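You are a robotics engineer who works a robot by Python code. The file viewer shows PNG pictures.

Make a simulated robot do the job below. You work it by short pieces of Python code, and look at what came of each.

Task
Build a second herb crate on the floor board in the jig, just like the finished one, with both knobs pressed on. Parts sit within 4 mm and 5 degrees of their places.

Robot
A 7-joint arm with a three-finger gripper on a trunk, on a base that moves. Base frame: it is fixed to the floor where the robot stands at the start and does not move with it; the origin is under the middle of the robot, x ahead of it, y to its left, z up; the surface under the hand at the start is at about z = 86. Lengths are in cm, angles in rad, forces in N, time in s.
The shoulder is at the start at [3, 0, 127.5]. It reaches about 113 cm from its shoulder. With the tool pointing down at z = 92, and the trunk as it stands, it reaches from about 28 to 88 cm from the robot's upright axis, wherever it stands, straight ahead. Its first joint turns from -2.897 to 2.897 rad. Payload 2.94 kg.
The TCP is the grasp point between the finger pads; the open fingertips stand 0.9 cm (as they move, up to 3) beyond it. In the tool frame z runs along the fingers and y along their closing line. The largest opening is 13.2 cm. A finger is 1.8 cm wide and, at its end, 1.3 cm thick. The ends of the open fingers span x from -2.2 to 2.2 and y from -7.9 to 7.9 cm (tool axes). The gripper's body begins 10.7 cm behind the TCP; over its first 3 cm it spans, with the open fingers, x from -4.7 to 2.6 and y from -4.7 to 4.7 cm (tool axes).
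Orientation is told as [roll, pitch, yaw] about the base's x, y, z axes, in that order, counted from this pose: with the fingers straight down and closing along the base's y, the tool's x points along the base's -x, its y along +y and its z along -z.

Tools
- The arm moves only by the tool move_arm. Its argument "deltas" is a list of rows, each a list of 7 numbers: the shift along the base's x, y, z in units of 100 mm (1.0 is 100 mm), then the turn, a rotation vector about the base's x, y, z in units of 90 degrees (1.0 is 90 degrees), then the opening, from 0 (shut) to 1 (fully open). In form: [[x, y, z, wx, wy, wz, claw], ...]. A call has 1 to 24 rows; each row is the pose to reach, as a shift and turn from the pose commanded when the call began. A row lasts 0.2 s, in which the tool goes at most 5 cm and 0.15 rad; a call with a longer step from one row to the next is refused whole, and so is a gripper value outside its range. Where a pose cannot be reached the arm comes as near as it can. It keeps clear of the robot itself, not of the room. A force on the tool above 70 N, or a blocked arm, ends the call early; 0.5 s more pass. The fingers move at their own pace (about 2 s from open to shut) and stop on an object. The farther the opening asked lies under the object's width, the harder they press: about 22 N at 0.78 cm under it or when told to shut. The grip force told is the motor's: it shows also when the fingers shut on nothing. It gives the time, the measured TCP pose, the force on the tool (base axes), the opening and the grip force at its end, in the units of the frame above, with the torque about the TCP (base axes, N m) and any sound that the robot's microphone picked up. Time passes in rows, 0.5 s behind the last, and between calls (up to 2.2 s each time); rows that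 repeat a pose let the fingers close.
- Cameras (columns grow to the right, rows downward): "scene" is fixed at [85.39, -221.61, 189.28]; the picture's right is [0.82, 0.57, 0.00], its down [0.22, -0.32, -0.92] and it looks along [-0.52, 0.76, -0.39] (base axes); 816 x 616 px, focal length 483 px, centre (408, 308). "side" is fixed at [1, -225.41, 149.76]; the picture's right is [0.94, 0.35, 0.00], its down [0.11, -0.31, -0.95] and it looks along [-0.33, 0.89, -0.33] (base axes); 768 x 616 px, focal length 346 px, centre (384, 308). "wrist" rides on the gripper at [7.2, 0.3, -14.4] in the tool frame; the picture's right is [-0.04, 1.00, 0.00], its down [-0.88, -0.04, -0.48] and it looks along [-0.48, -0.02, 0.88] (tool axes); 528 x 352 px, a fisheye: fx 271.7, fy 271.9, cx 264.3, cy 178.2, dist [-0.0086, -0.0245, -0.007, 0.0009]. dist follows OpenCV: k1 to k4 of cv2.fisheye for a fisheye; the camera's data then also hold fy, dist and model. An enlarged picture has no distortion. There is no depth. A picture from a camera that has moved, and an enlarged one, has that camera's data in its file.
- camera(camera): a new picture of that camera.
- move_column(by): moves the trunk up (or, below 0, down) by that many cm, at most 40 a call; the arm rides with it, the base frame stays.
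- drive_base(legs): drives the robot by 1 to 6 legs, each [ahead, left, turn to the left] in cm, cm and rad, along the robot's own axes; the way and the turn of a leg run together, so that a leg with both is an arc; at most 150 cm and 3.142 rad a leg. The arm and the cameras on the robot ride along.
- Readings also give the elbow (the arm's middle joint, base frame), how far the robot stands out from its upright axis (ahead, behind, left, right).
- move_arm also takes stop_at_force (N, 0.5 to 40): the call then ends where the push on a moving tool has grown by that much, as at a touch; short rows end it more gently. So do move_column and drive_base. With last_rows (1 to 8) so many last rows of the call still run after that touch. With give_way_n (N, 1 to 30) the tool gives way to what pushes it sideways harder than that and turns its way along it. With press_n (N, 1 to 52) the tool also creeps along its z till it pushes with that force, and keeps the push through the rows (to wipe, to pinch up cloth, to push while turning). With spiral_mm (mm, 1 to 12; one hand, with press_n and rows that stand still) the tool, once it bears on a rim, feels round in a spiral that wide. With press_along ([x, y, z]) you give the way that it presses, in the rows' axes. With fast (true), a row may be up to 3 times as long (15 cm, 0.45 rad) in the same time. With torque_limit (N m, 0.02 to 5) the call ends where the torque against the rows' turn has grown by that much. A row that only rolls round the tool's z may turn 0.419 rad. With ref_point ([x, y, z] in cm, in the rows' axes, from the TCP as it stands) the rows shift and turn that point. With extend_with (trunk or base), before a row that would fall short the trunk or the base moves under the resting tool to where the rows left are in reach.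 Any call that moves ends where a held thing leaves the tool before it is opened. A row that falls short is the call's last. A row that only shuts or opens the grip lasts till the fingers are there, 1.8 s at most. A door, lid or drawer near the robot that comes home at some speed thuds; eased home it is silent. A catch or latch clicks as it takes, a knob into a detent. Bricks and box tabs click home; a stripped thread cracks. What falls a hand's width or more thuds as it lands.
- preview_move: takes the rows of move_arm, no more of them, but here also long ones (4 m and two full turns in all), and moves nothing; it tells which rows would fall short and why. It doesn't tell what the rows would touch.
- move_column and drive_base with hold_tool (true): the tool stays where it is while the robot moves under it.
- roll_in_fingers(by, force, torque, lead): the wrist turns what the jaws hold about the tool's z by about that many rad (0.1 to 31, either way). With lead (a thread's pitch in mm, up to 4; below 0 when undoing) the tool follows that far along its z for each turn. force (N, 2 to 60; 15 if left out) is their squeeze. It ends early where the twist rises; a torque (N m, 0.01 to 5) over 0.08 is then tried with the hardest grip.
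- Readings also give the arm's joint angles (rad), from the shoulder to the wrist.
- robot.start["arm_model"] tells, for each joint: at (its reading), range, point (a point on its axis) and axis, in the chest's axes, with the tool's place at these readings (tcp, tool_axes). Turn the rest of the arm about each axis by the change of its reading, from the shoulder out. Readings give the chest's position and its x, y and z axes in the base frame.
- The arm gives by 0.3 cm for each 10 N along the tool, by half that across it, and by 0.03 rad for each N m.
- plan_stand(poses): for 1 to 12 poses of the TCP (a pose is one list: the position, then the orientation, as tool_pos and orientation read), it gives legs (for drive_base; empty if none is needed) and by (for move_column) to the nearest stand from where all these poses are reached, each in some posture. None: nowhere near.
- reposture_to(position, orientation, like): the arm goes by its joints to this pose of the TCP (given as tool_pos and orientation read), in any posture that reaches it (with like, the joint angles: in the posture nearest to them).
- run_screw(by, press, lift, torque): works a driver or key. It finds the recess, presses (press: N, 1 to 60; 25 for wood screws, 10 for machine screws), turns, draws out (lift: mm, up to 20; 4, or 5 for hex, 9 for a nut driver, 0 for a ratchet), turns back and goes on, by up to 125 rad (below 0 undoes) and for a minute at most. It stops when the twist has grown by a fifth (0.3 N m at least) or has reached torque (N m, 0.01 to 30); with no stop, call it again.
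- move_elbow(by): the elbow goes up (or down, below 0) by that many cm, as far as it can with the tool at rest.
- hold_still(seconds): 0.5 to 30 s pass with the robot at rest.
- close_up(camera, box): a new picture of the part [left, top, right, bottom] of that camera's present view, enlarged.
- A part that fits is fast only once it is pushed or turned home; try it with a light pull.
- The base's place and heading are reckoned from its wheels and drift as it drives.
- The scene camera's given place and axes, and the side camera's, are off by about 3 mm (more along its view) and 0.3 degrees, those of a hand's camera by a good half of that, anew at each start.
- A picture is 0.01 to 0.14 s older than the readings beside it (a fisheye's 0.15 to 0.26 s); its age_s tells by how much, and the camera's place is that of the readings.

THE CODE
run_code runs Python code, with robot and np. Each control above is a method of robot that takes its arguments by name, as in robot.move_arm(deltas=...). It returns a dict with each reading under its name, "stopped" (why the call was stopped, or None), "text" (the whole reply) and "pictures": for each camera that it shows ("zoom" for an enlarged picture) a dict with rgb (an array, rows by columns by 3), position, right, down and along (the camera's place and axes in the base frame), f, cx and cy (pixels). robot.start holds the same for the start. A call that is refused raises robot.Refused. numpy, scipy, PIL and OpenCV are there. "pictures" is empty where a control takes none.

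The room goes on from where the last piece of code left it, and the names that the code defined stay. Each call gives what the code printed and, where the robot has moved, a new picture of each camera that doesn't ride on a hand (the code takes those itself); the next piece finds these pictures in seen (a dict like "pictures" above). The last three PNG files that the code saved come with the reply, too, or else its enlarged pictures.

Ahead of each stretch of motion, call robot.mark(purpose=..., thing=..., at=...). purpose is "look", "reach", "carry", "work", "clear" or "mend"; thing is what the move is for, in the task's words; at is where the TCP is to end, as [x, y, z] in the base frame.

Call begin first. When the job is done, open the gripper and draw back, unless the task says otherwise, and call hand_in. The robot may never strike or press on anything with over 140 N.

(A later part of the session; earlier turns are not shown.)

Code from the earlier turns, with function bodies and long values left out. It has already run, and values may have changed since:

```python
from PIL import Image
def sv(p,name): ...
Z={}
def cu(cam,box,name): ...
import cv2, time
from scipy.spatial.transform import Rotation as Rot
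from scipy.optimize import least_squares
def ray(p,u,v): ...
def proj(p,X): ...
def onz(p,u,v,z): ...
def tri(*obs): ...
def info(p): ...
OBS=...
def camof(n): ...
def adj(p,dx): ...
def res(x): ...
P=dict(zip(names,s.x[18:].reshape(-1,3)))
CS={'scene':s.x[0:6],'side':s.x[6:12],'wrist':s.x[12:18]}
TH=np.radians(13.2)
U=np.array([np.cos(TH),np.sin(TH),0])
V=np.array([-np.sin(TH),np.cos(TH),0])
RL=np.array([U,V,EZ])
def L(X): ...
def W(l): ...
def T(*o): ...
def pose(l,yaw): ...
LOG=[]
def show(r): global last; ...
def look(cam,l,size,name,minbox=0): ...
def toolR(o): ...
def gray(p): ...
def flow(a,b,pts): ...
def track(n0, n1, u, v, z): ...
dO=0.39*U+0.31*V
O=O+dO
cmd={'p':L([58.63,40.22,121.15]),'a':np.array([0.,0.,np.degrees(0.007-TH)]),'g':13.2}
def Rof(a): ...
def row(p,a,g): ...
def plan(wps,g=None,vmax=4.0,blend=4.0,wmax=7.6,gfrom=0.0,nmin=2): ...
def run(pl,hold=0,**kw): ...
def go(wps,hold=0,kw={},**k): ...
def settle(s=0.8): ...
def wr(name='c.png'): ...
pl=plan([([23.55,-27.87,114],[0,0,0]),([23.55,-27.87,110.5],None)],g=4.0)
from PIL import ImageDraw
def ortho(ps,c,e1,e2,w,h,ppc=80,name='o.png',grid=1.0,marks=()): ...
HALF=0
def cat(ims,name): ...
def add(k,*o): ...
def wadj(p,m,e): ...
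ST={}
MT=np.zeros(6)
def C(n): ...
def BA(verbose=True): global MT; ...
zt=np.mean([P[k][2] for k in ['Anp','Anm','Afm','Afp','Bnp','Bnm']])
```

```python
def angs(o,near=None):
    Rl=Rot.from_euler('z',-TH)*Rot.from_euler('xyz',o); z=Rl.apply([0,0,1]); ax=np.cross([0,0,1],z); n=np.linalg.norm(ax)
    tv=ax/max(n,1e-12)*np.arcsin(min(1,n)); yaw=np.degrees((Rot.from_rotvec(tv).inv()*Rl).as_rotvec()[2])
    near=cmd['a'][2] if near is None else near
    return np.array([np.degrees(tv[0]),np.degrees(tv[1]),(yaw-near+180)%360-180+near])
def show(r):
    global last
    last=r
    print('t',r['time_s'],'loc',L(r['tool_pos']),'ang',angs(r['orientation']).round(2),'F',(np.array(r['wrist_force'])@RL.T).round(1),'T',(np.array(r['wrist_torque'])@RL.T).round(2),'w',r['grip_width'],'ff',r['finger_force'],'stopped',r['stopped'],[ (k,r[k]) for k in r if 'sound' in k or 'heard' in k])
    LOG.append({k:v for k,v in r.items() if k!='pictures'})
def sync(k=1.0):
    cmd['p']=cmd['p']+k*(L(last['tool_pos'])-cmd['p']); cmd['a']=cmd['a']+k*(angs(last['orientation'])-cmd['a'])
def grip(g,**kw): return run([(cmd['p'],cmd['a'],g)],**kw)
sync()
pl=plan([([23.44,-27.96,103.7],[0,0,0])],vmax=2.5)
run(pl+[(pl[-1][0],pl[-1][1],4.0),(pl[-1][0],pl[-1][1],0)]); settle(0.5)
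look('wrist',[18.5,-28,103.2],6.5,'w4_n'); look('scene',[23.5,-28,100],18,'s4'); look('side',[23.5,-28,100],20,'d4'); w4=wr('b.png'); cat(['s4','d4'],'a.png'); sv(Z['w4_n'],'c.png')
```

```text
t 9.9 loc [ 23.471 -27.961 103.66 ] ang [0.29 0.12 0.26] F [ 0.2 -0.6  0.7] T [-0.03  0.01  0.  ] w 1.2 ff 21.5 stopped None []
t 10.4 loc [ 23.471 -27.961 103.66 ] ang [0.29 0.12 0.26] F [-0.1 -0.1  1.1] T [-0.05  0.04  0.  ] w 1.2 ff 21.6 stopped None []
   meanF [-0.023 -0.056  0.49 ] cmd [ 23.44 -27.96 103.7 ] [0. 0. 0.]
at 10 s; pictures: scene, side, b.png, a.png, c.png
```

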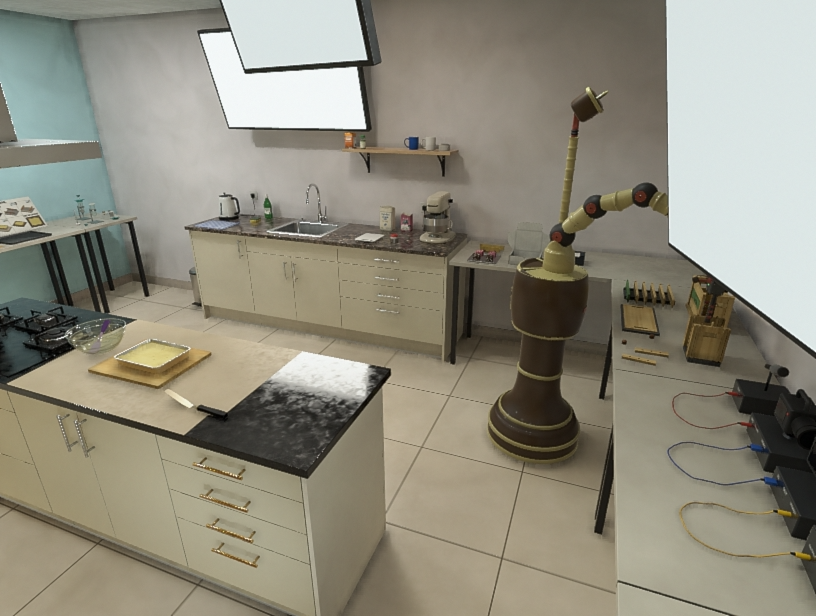

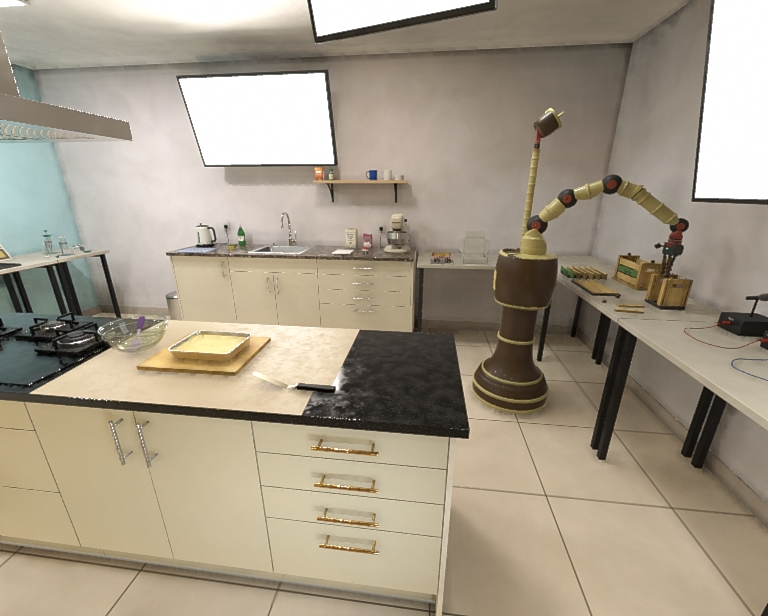

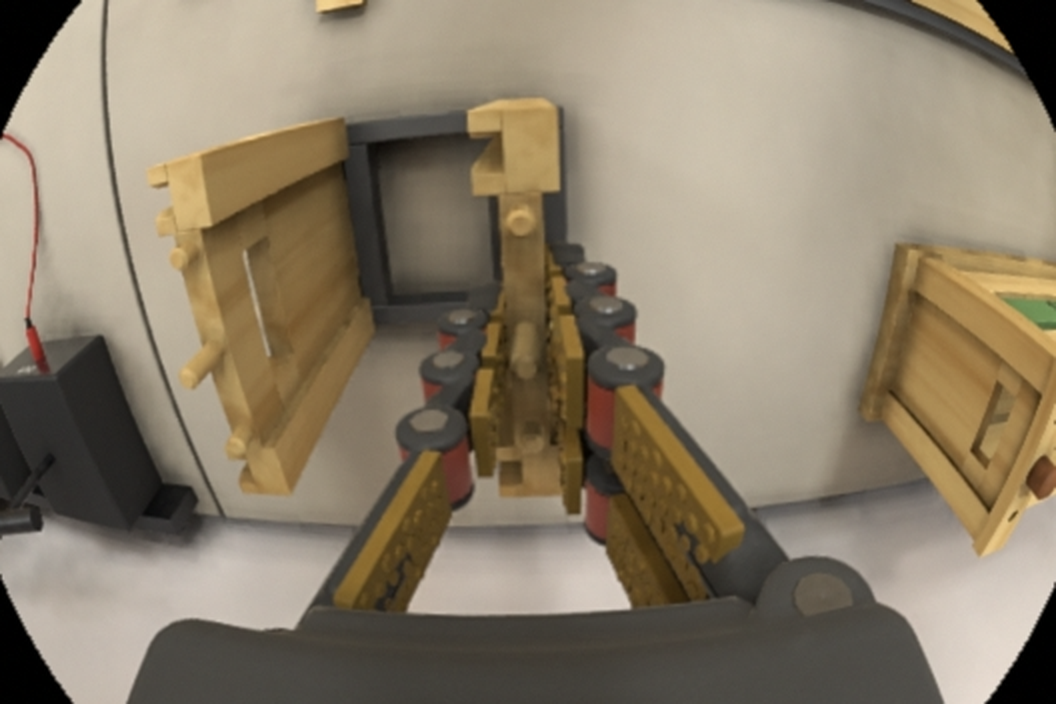

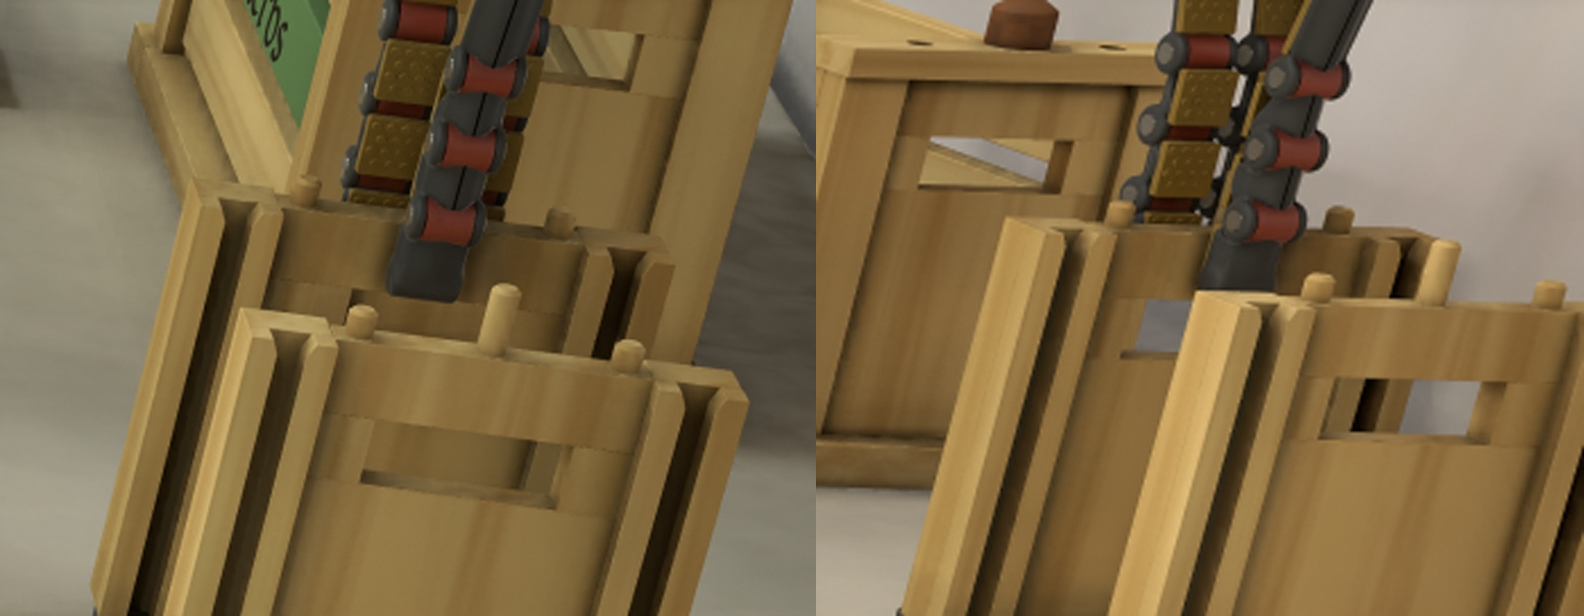

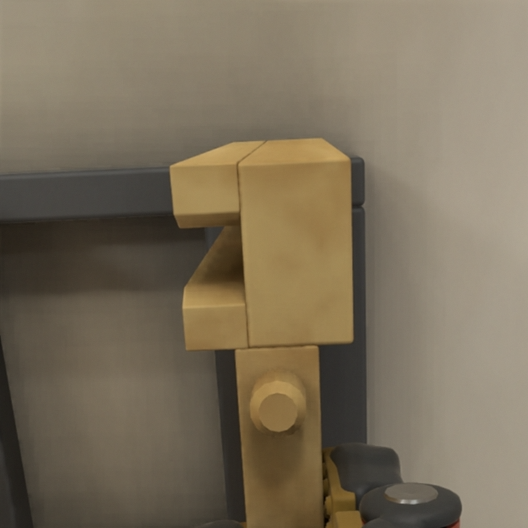

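```python
cmd['a']=np.array([0.15,0.0,0.15])
M1=L(np.mean([P['m1'+c] for c in 'abcd'],0)); M2=L(np.mean([P['m2'+c] for c in 'abcd'],0)); print(M1,M2)
robot.mark(purpose='carry',thing='first end panel',at=list(W([M2[0],M2[1],103.45])))
p0=cmd['p'].copy()
go([([p0[0],p0[1],110.5],[0,0,0]),([M2[0],M2[1],110],None),([M2[0],M2[1],106.4],None)],vmax=3.2,blend=[3.5,3]); settle()
look('scene',[0,14,90],16,'s5'); look('side',[0,14,90],16,'d5'); w5=wr('b.png'); cat(['s5','d5'],'a.png')
look('wrist',[-5,13.9,105.8],6.5,'w5_n'); look('wrist',[-2,14,87.9],16,'w5_m2'); look('wrist',[0,-14,87.9],16,'w5_m1'); cat(['w5_n','w5_m2','w5_m1'],'c.png')
```

```text
[ -0.068 -14.037  87.9  ] [-0.087 13.878 87.9  ]
t 12.2 loc [ 16.599 -15.657 110.37 ] ang [-0.34 -0.23  0.21] F [0.1 0.4 0.5] T [-0.07 -0.02 -0.01] w 0.01 ff 17.9 stopped stopped in row 8: the held thing left the tool; the commanded pose is now the measured one []
time_s: 12.2
tool_pos: [75.17, 23.31, 110.37]
orientation: [-0.006, -0.004, 0.234]
wrist_force: [0.0, 0.4, 0.5]
wrist_torque: [-0.06, -0.03, -0.01]
grip_width: 0.01
finger_force: 17.9
joint angles: [0.019, 0.405, 0.367, 1.506, -0.003, 0.855, -0.246]
elbow: [40.51, 23.45, 161.83]
joints allow a turn about the tool's z of: [3.142, -2.618]
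trunk travel left (down, up): [-33.8, 20.2]
robot x, y, heading: [10.37, 23.93, 0.008]
stands out: [70.2, 29.0, 29.0, 27.0]
chest position: [10.54, 24.17, 127.43]
chest axes: [[1.0, 0.0044, -0.0043], [-0.0044, 1.0, -0.0018], [0.0043, 0.0018, 1.0]]
stopped in row 8: the held thing left the tool; the commanded pose is now the measured one
t 13.2 loc [ 16.725 -15.82  110.28 ] ang [-0.23 -0.12  0.21] F [-0.2 -0.5 -0.2] T [-0.01  0.02  0.04] w 0.01 ff 18.0 stopped None []
   meanF [ 0.107  0.15  -0.13 ] cmd [ 16.599 -15.657 110.37 ] [0. 0. 0.]
at 13 s; pictures: scene, side, w5_m2.png, w5_m1.png, c.png
```

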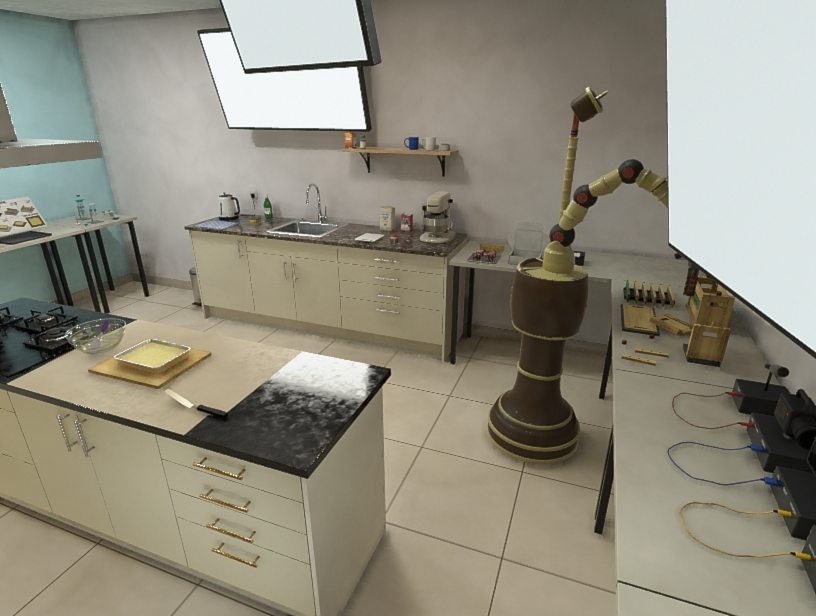

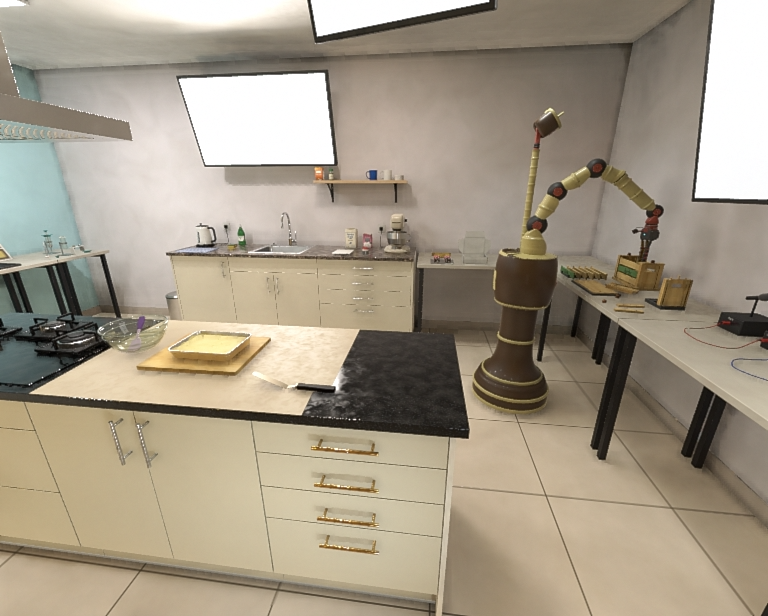

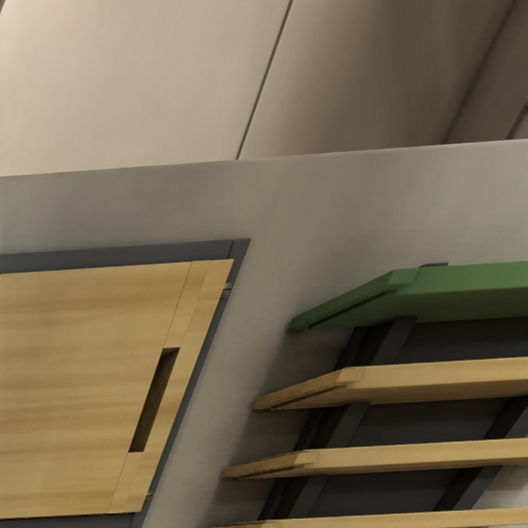

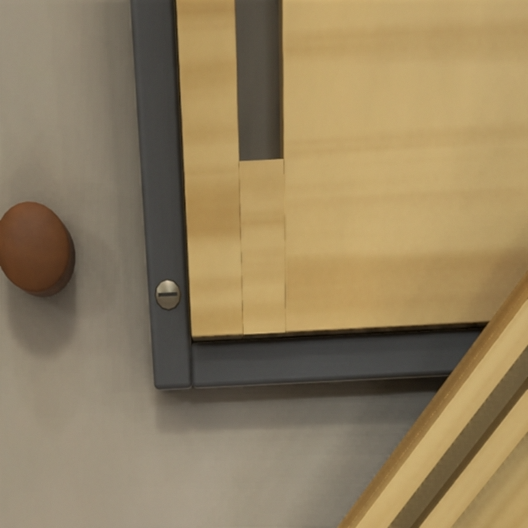

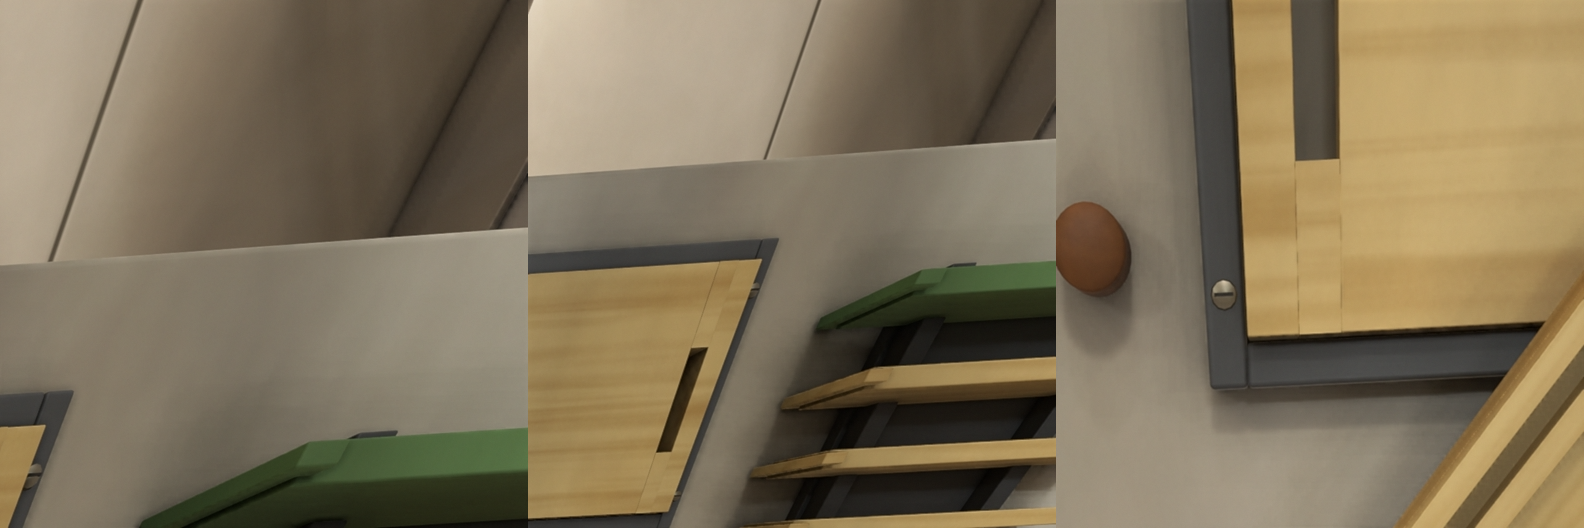

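```python
import os
def cu(cam,box,name):
    r=robot.close_up(camera=cam,box=box); p=r['pictures']['zoom']; Z[name]=p; return p
look('scene',[14,-10,88],26,'s6'); look('side',[14,-10,88],26,'d6'); cat(['s6','d6'],'a.png'); w6=wr('b.png')
look('wrist',[14,-7,88],26,'w6_p'); look('wrist',[23.5,-30,88],20,'w6_st'); cat(['w6_p','w6_st'],'c.png')
```

```text
at 13 s; pictures: a.png, b.png, c.png
```

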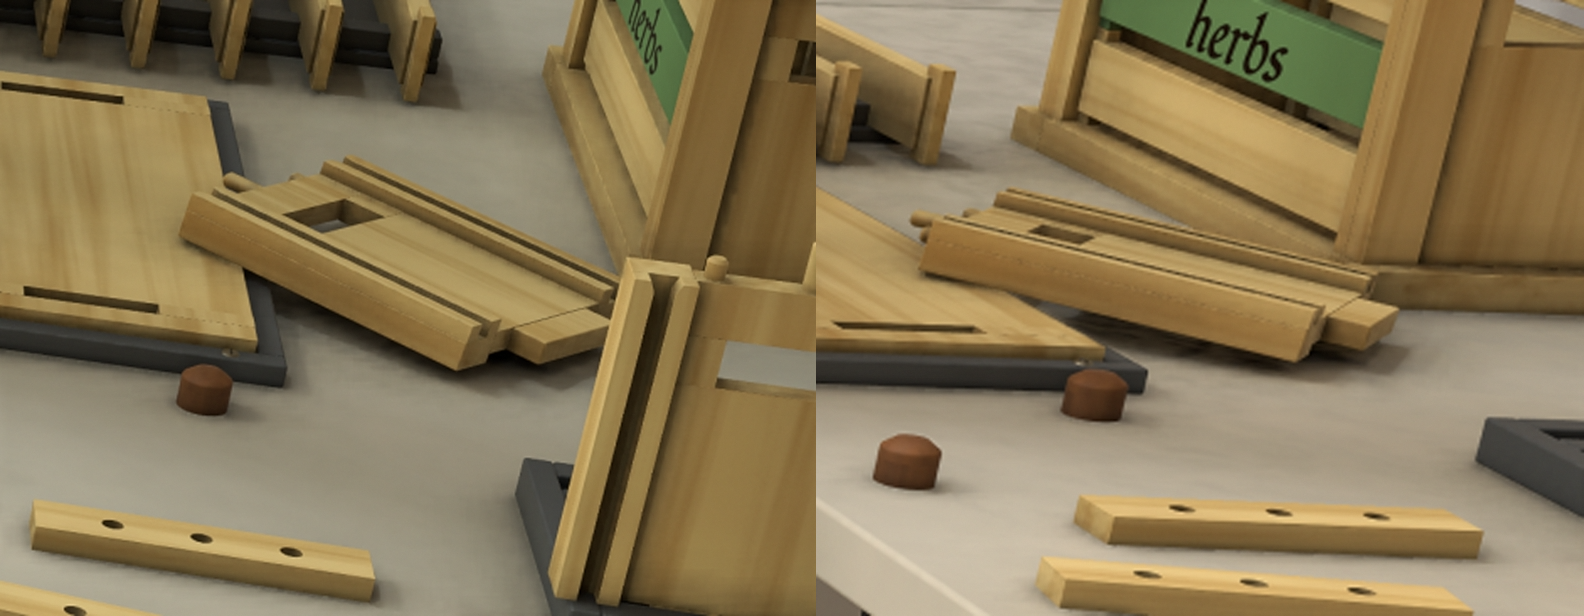

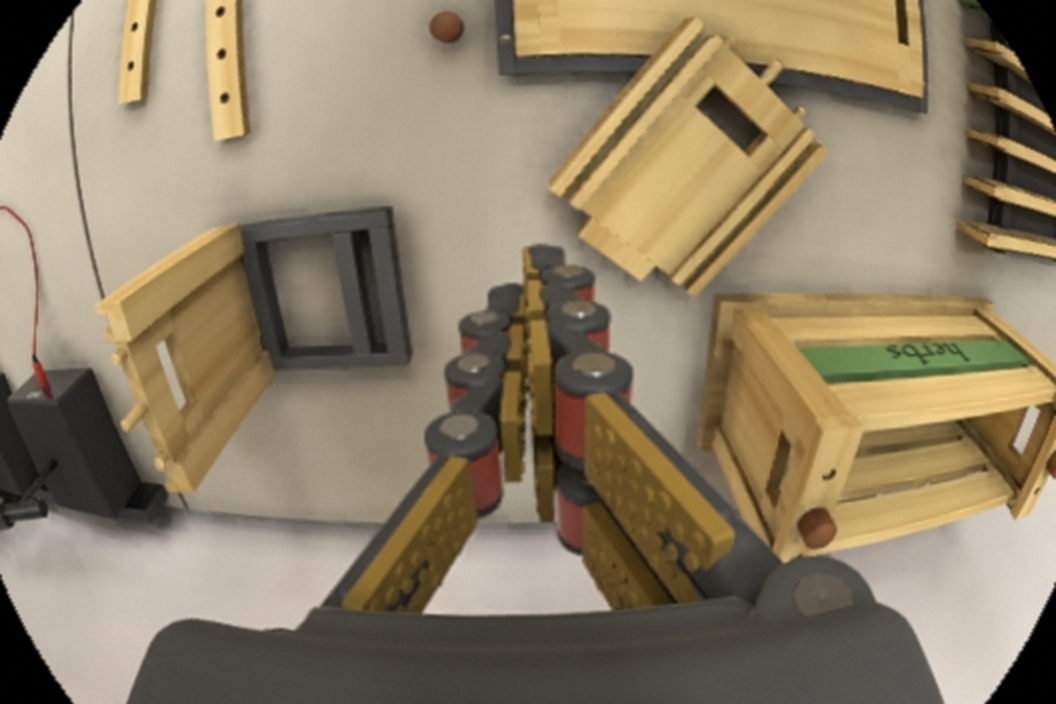

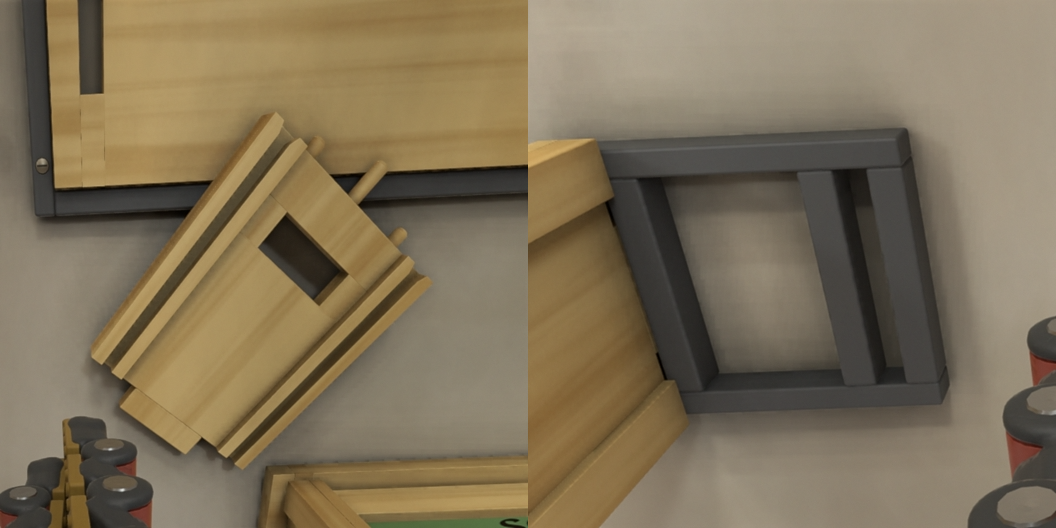

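```python
look('wrist',[9.5,-3.3,89],9,'w6_h'); look('wrist',[20,-9,88],10,'w6_t'); look('wrist',[6.5,-6.5,90],7,'w6_c1'); look('wrist',[12.5,2.5,90],7,'w6_c2')
look('wrist',[16,-13.5,88],7,'w6_c3'); look('wrist',[23.5,-4.5,88],7,'w6_c4')
cat(['w6_h','w6_t','w6_c1'],'a.png'); cat(['w6_c2','w6_c3','w6_c4'],'b.png')
look('side',[16.7,-15.8,111],10,'d6_g'); look('scene',[9.5,-3.3,89],10,'s6_h'); cat(['d6_g','s6_h'],'c.png')
```

```text
at 13 s; pictures: a.png, b.png, c.png
```

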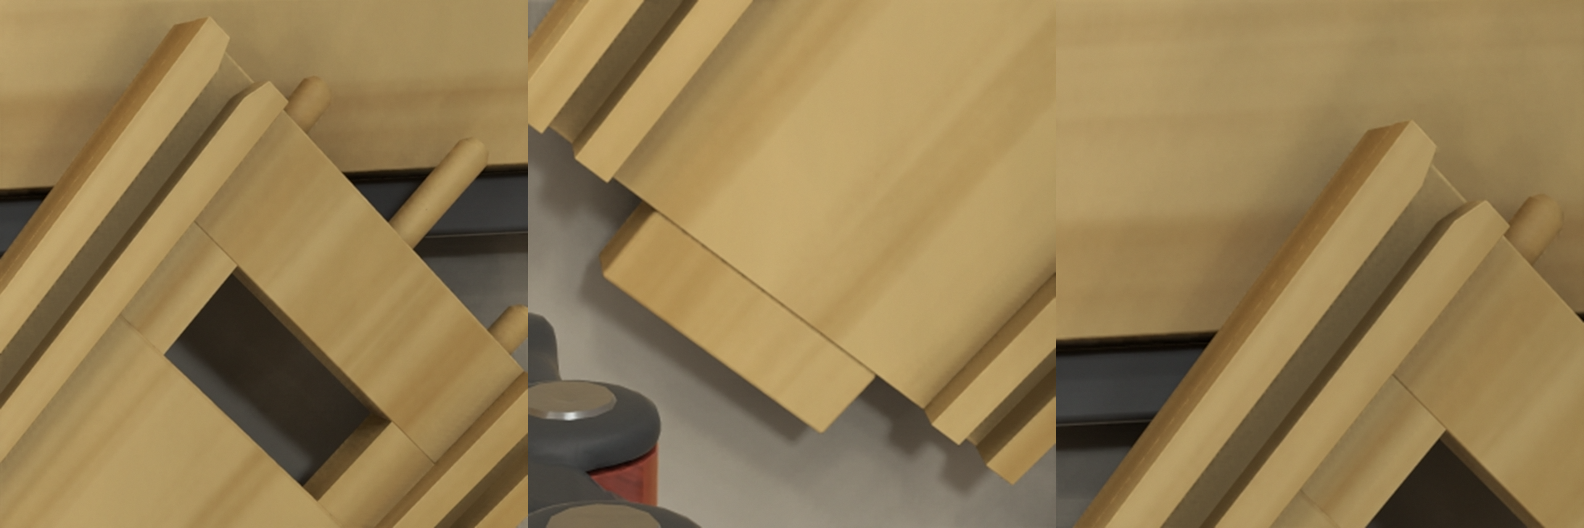

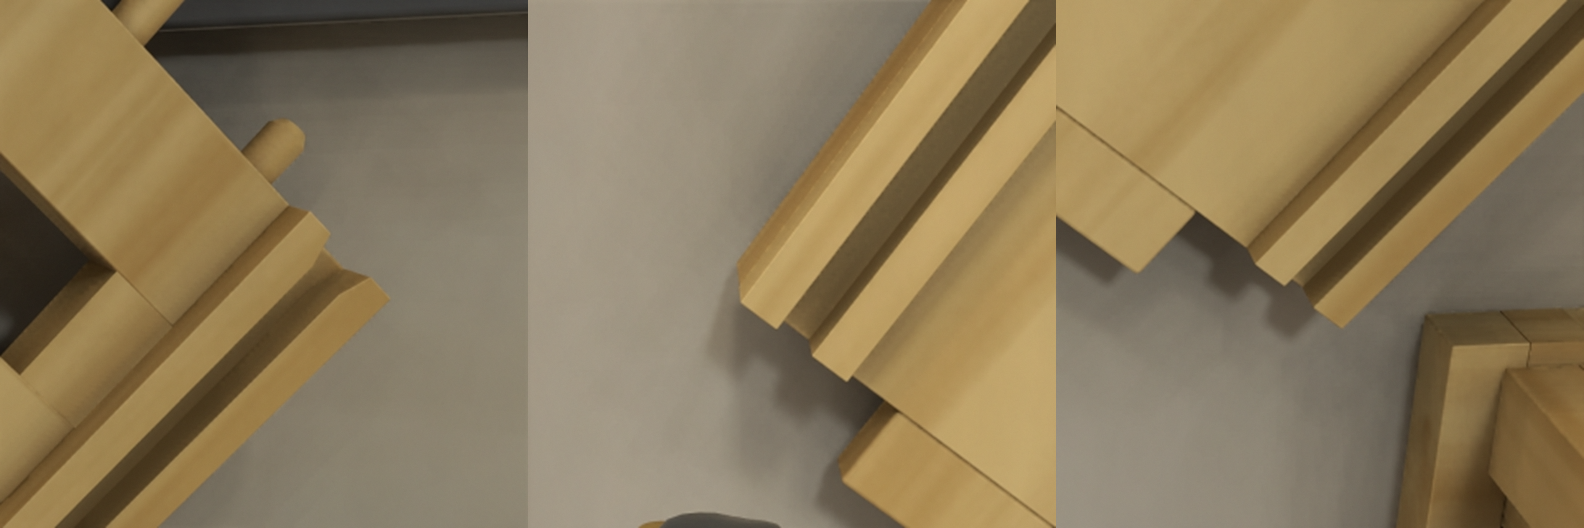

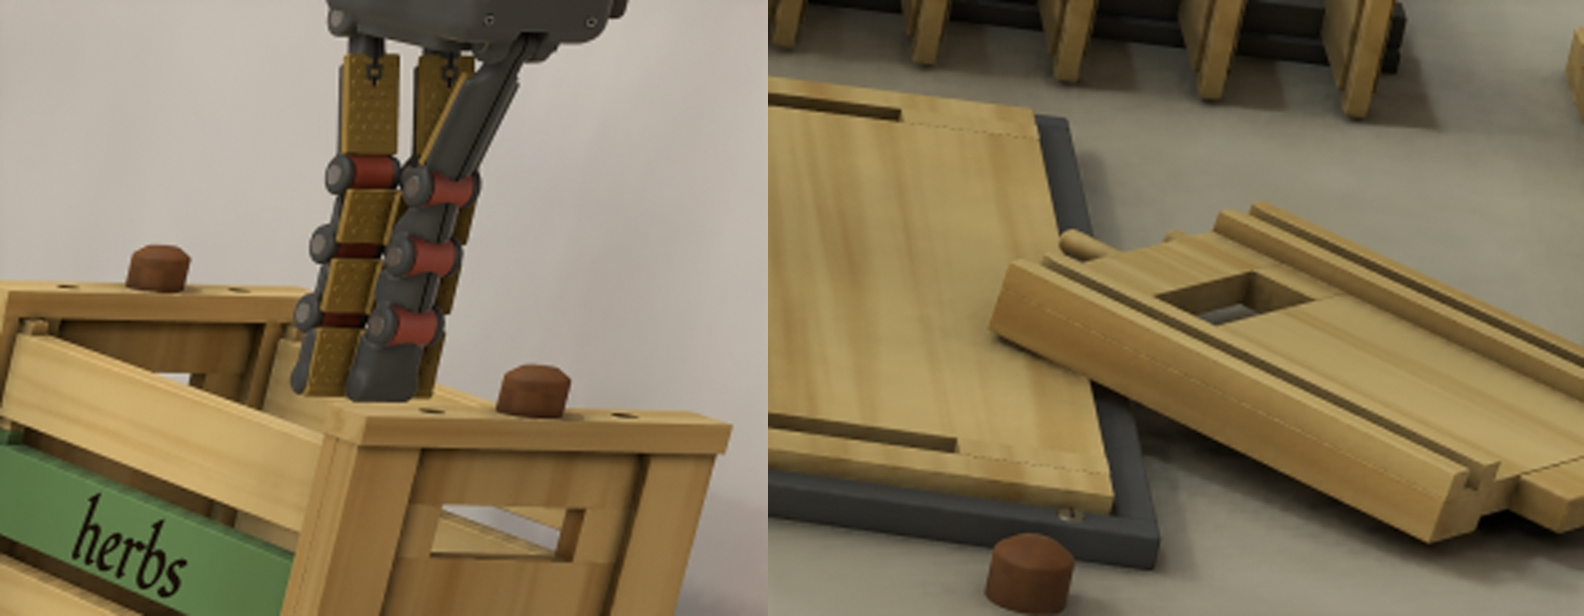

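```python
def fitpose(obs,x0,extra0=(),cam=None,show_=True):
    """obs: (name,u,v,point or function of extra); pose x: rotvec, position in the bench frame"""
    cams={n:(cam or C)(n) for n in {o[0] for o in obs}}
    def res(x):
        R=Rot.from_rotvec(x[:3]); r=[]
        for n,u,v,q in obs:
            q=q(x[6:]) if callable(q) else q
            r+=list(proj(cams[n],W(R.apply(q)+x[3:6]))-[u,v])
        return np.array(r)
    s=least_squares(res,np.r_[x0,extra0],loss='soft_l1',f_scale=1.5)
    if show_: print('res',np.round(s.fun.reshape(-1,2),1).tolist())
    return s.x
# tie this stop to the scene by the floor board
add('B',('w5_m1',191,337)); add('m1d',('w5_m1',239.5,161)); add('m1c',('w5_m1',284,159))
add('C',('w5_m2',234,259)); add('m2a',('w5_m2',162,349)); add('m2b',('w5_m2',181,348)); add('m2c',('w5_m2',144,451)); add('m2d',('w5_m2',128,452)); add('D',('w5_m2',140,512))
for k in ['B','m1d','m1c','C','m2a','m2b','m2c','m2d','D']:
    n,u,v=OBS[k][-1]; print(k,L(onz(C(n),u,v,87.9))-L(P[k]))
BA()
obs=[('w6_c1',354,121,[-6.68,-1.3,0]),('w6_h',210,17,[-6.68,-1.3,0]),('s6_h',245,262,[-6.68,-1.3,0]),('w6_c2',389,297,[6.68,-1.3,0]),('s6_h',494,203,[6.68,-1.3,0]),
('w6_c3',213,301,lambda e:[-6.68,-1.3,-e[0]]),('s6_h',688,479,lambda e:[-6.68,-1.3,-e[0]]),('w6_c4',286,328,lambda e:[6.68,-1.3,-e[0]]),
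('w6_c1',452,225,[-4.32,-1.3,0]),('w6_c2',310,211,[4.32,-1.3,0]),('w6_c3',319,381,lambda e:[-4.32,-1.3,-e[0]]),('w6_c4',201,263,lambda e:[4.32,-1.3,-e[0]]),
('w6_h',235,265,lambda e:[-e[1],-.6,-e[2]]),('w6_h',165,354,lambda e:[-e[1],-.6,-e[3]]),('w6_h',391,421,lambda e:[e[1],-.6,-e[2]]),('w6_h',318,500,lambda e:[e[1],-.6,-e[3]]),
('s6_h',385,295,lambda e:[-e[1],-.6,-e[2]]),('s6_h',449,326,lambda e:[-e[1],-.6,-e[3]]),('s6_h',484,271,lambda e:[e[1],-.6,-e[2]]),('s6_h',550,300,lambda e:[e[1],-.6,-e[3]]),
('w6_t',135,213,lambda e:[-e[4],-.57,-e[0]]),('w6_t',347,375,lambda e:[e[4],-.57,-e[0]]),('w6_t',78,275,lambda e:[-e[6],-.57,-e[5]]),('w6_t',294,433,lambda e:[e[6],-.57,-e[5]]),
('s6_h',222,329,[-6.68,1.09,0]),('s6_h',662,545,lambda e:[-6.68,1.09,-e[0]])]
R0=np.array([[.64,.77,0],[0,0,-1],[-.77,.64,0]]).T
xp=fitpose(obs,np.r_[Rot.from_matrix(R0).as_rotvec(),9,-2,89],[15,2.5,2.2,4.2,2.9,16.8,2.9])
RP=Rot.from_rotvec(xp[:3]); TP=xp[3:6]; print(RP.as_matrix().T,TP,xp[6:])
for q in [[0,0,2.15],[0,0,0],[0,0,-3.3],[-2.4,.6,-2.3],[2.4,.6,-2.3],[-6.68,1.09,0],[6.68,1.09,0],[-6.68,1.09,-15],[6.68,1.09,-15]]: print(q,RP.apply(q)+TP)
```

```text
B [ 0.016 -0.248  0.001]
m1d [ 0.008 -0.155 -0.001]
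m1c [ 0.007 -0.143 -0.001]
C [ 0.031 -0.242  0.004]
m2a [ 0.044 -0.268  0.   ]
m2b [ 0.04  -0.114  0.002]
m2c [-0.019 -0.153 -0.001]
m2d [ 0.029 -0.198 -0.001]
D [ 0.036 -0.14   0.001]
  off w_f1 A [-0.023  2.928]
  off w_f1 k1 [0.516 3.059]
  off d_floor A [-0.864 -2.636]
rms 0.5870175667335016 mount [-0.057 -0.088  0.038] [-0.009  0.015  0.098]
0.0 [0.207 0.43  0.039] [-0.066 -0.037  0.122]
2.3 [ 0.028 -0.397 -0.005] [0.205 0.033 0.005]
2.8 [-0.029 -0.015  0.042] [-0.011  0.032 -0.01 ]
7.4 [ 0.042 -0.022 -0.136] [-0.001 -0.006 -0.01 ]
13.2 [-0.015  0.07  -0.003] [0.054 0.02  0.003]
res [[0.4, 0.1], [-1.0, 0.5], [-3.2, 0.0], [1.4, 0.7], [-0.3, -2.6], [0.8, 2.5], [0.1, -5.0], [0.2, -0.9], [-0.2, 1.3], [0.5, 0.4], [-0.2, 0.4], [-0.7, 0.3], [1.4, 1.5], [-1.4, 0.7], [0.2, 0.5], [-0.3, 0.4], [-2.3, 1.5], [-3.9, -0.0], [-0.0, -0.0], [-3.5, -0.1], [-1.2, -0.4], [-0.4, -3.9], [-0.7, 0.5], [0.3, -1.1], [-3.4, 0.7], [-0.1, -0.9]]
[[ 0.618  0.784 -0.066]
 [-0.105 -0.001 -0.994]
 [-0.779  0.621  0.082]] [ 8.549  0.203 88.816] [15.083  2.688  2.504  4.674  2.871 16.747  2.949]
[0, 0, 2.15] [ 6.873  1.539 88.993]
[0, 0, 0] [ 8.549  0.203 88.816]
[0, 0, -3.3] [11.12  -1.847 88.546]
[-2.4, 0.6, -2.3] [ 8.795 -3.107 88.19 ]
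[2.4, 0.6, -2.3] [11.76   0.654 87.872]
[-6.68, 1.09, 0] [ 4.307 -5.032 88.174]
[6.68, 1.09, 0] [12.561  5.436 87.291]
[-6.68, 1.09, -15] [ 15.996 -14.352  86.944]
[6.68, 1.09, -15] [24.249 -3.884 86.061]
at 13 s; pictures: none, as the robot has not moved
```

```python
def angsR(Rl,near=None):
    z=Rl.apply([0,0,1]); ax=np.cross([0,0,1],z); n=np.linalg.norm(ax)
    tv=ax/max(n,1e-12)*np.arctan2(n,z[2]); yaw=np.degrees((Rot.from_rotvec(tv).inv()*Rl).as_rotvec()[2])
    near=cmd['a'][2] if near is None else near
    return np.array([np.degrees(tv[0]),np.degrees(tv[1]),(yaw-near+180)%360-180+near])
def angs(o,near=None): return angsR(Rot.from_euler('z',-TH)*Rot.from_euler('xyz',o),near)
D0=Rot.from_matrix(np.diag([-1,1,-1.]))
def Rtool(a): return Rot.from_euler('z',-TH)*Rof(a)*D0   # tool axes in the bench frame
G=Rot.from_matrix(np.array([[1,0,0],[0,0,-1],[0,1,0]]).T)  # tool axes in the panel frame
ag=angsR(RP*G*D0.inv(),-120); print(ag)
hov=RP.apply([0,-5.45,-0.175])+TP; grasp=RP.apply([0,-2.15,-0.175])+TP; print(hov,grasp)
AM=robot.start['arm_model']
def fk(q):
    R=Rot.identity(); t=np.zeros(3); pts=[]
    for i in range(7):
        p=np.array(AM['point'][i]); Ri=Rot.from_rotvec(np.array(AM['axis'][i])*(q[i]-AM['at'][i])); pts.append(R.apply(p)+t)
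        t=t+R.apply(p-Ri.apply(p)); R=R*Ri
    Cx=np.array(last['chest axes']).T; c=np.array(last['chest position'])
    return L(Cx@(R.apply(AM['tcp'])+t)+c), Rot.from_matrix(RL@Cx@R.as_matrix()@np.array(AM['tool_axes']).T), L(np.array(pts)@Cx.T+c)
def ik(p,a,q0):
    lo,hi=np.array(AM['range']).T
    def f(q):
        t,R,_=fk(q); return np.r_[t-p,(R*Rtool(a).inv()).as_rotvec()*30,(q-q0)*.3]
    s=least_squares(f,np.clip(q0,lo+1e-3,hi-1e-3),bounds=(lo,hi)); return s.x,np.linalg.norm(s.fun[:6])
def trace(seq,n=4):
    q=np.array(last['joint angles']); p0,a0=cmd['p'],cmd['a']
    for p,a in seq:
        p=np.array(p,float);a=np.array(a,float)
        for t in np.linspace(0,1,n+1)[1:]:
            q,e=ik(p0+(p-p0)*t,a0+(a-a0)*t,q); print(q.round(2),round(e,2),'wrist',fk(q)[2][5].round(1))
        p0,a0=p,a; print()
seq=[(hov,ag),(grasp,ag),(grasp+[0,0,5],ag),([M2[0],M2[1]-2.15,107],[90,0,-180]),([M2[0],M2[1]-2.15,102.8],[90,0,-180]),([M2[0],M2[1]-7,102.8],[90,0,-180])]
trace(seq)
print(robot.preview_move(deltas=[row(p,a,5.5) for p,a in seq])['text'])
```

```text
[  -0.049    6.046 -128.411]
[ 9.259  0.099 94.222] [ 8.912  0.096 90.94 ]
[-0.05  0.41  0.41  1.55 -0.01  0.79  0.39] 0.0 wrist [ 15.5 -11.7 133.1]
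[-0.11  0.43  0.45  1.58 -0.01  0.73  1.01] 0.0 wrist [ 14.3  -7.8 129.1]
[-0.18  0.46  0.49  1.6  -0.01  0.67  1.64] 0.0 wrist [ 13.2  -3.8 125. ]
[-0.25  0.5   0.53  1.61 -0.    0.61  2.26] 0.0 wrist [ 12.1   0.1 120.9]

[-0.25  0.51  0.54  1.6  -0.    0.6   2.26] 0.0 wrist [ 12.    0.1 120.1]
[-0.25  0.52  0.54  1.6  -0.    0.58  2.26] 0.0 wrist [ 11.9   0.1 119.2]
[-0.25  0.53  0.55  1.59 -0.    0.57  2.26] 0.0 wrist [ 11.8   0.1 118.4]
[-0.25  0.55  0.55  1.59 -0.    0.56  2.26] 0.0 wrist [ 11.7   0.1 117.6]

[-0.25  0.52  0.55  1.6  -0.    0.58  2.26] 0.0 wrist [ 11.7   0.1 118.8]
[-0.25  0.5   0.54  1.61 -0.    0.59  2.26] 0.0 wrist [ 11.7   0.1 120.1]
[-0.25  0.48  0.53  1.62 -0.    0.61  2.26] 0.0 wrist [ 11.7   0.1 121.3]
[-0.25  0.46  0.52  1.63 -0.    0.63  2.26] 0.0 wrist [ 11.7   0.1 122.6]

[-0.11  0.36  0.61  1.65  0.58  0.73  1.86] 0.01 wrist [  8.7  -7.2 123.4]
[0.01 0.37 0.67 1.67 0.94 0.99 1.69] 0.0 wrist [  5.7 -13.  120.4]
[0.09 0.45 0.71 1.67 1.13 1.29 1.67] 0.0 wrist [  2.7 -15.9 114.5]
[0.09 0.59 0.74 1.65 1.26 1.62 1.72] 0.0 wrist [ -0.1 -15.1 107. ]

[0.09 0.61 0.74 1.64 1.26 1.61 1.71] 0.0 wrist [ -0.1 -15.1 105.9]
[0.09 0.64 0.75 1.62 1.26 1.61 1.7 ] 0.0 wrist [ -0.1 -15.1 104.9]
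[0.09 0.66 0.75 1.6  1.26 1.61 1.69] 0.0 wrist [ -0.1 -15.1 103.8]
[0.09 0.69 0.76 1.59 1.26 1.6  1.68] 0.0 wrist [ -0.1 -15.1 102.8]

[0.11 0.69 0.75 1.58 1.23 1.61 1.68] 0.0 wrist [ -0.1 -16.3 102.8]
[0.14 0.7  0.75 1.57 1.21 1.62 1.69] 0.0 wrist [ -0.1 -17.5 102.8]
[0.16 0.7  0.74 1.56 1.19 1.62 1.7 ] 0.0 wrist [ -0.1 -18.7 102.8]
[0.19 0.71 0.74 1.55 1.16 1.63 1.7 ] 0.0 wrist [ -0.1 -19.9 102.8]

every row is in reach
at 13 s; pictures: scene, side
```

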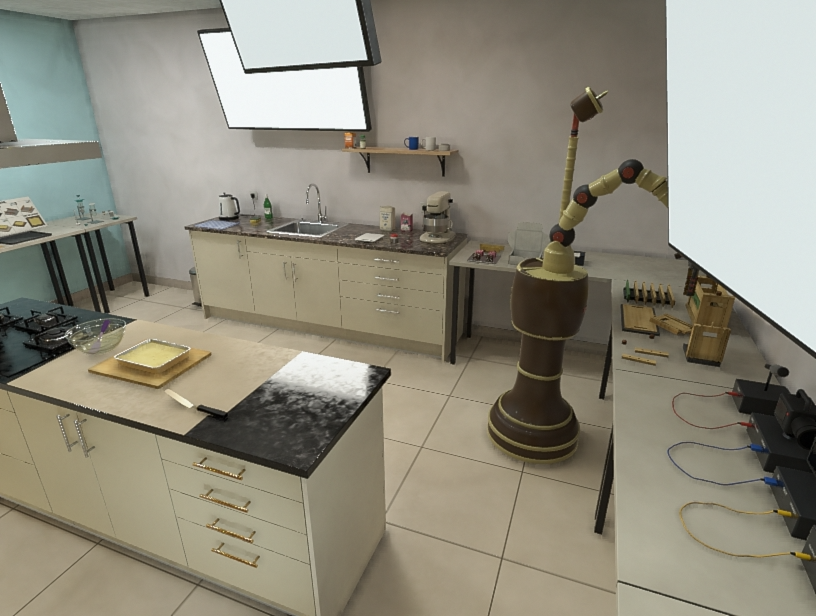

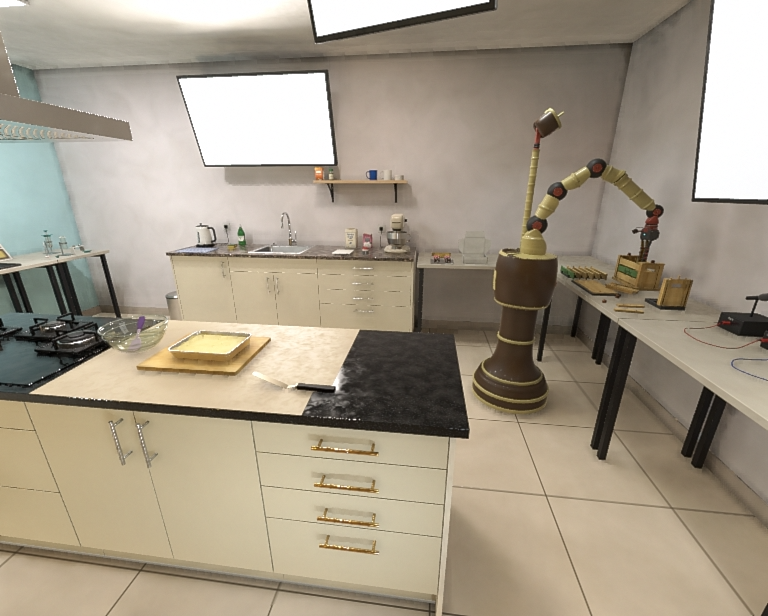

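```python
sync()
robot.mark(purpose='mend',thing='fallen end panel',at=list(W(grasp)))
go([(RP.apply([0,-9,-0.175])+TP,ag),(hov,ag)],g=5.5,vmax=3,blend=3); settle()
look('scene',[9,0,90.5],11,'s7'); look('side',[9,0,90.5],11,'d7'); cat(['s7','d7'],'a.png'); w7=wr('b.png')
look('wrist',RP.apply([0,-1,-1])+TP,10,'w7_h'); look('wrist',RP.apply([0,-.6,-15])+TP,15,'w7_t'); look('wrist',RP.apply([5,-1,-1])+TP,8,'w7_c2'); cat(['w7_h','w7_t','w7_c2'],'c.png')
```

```text
t 18.3 loc [ 9.191 -0.033 94.21 ] ang [  -0.12    6.3  -128.48] F [0.8 0.2 0.2] T [-0.01  0.01 -0.03] w 5.48 ff 0.1 stopped None []
t 19.1 loc [ 9.191 -0.033 94.22 ] ang [  -0.16    6.34 -128.48] F [-0.9 -0.3  0.1] T [-0.01 -0.04  0.03] w 5.48 ff 0.0 stopped None []
   meanF [ 0.038  0.207 -0.13 ] cmd [ 9.259  0.099 94.222] [  -0.049    6.046 -128.411]
at 19 s; pictures: scene, side, a.png, b.png, c.png
```

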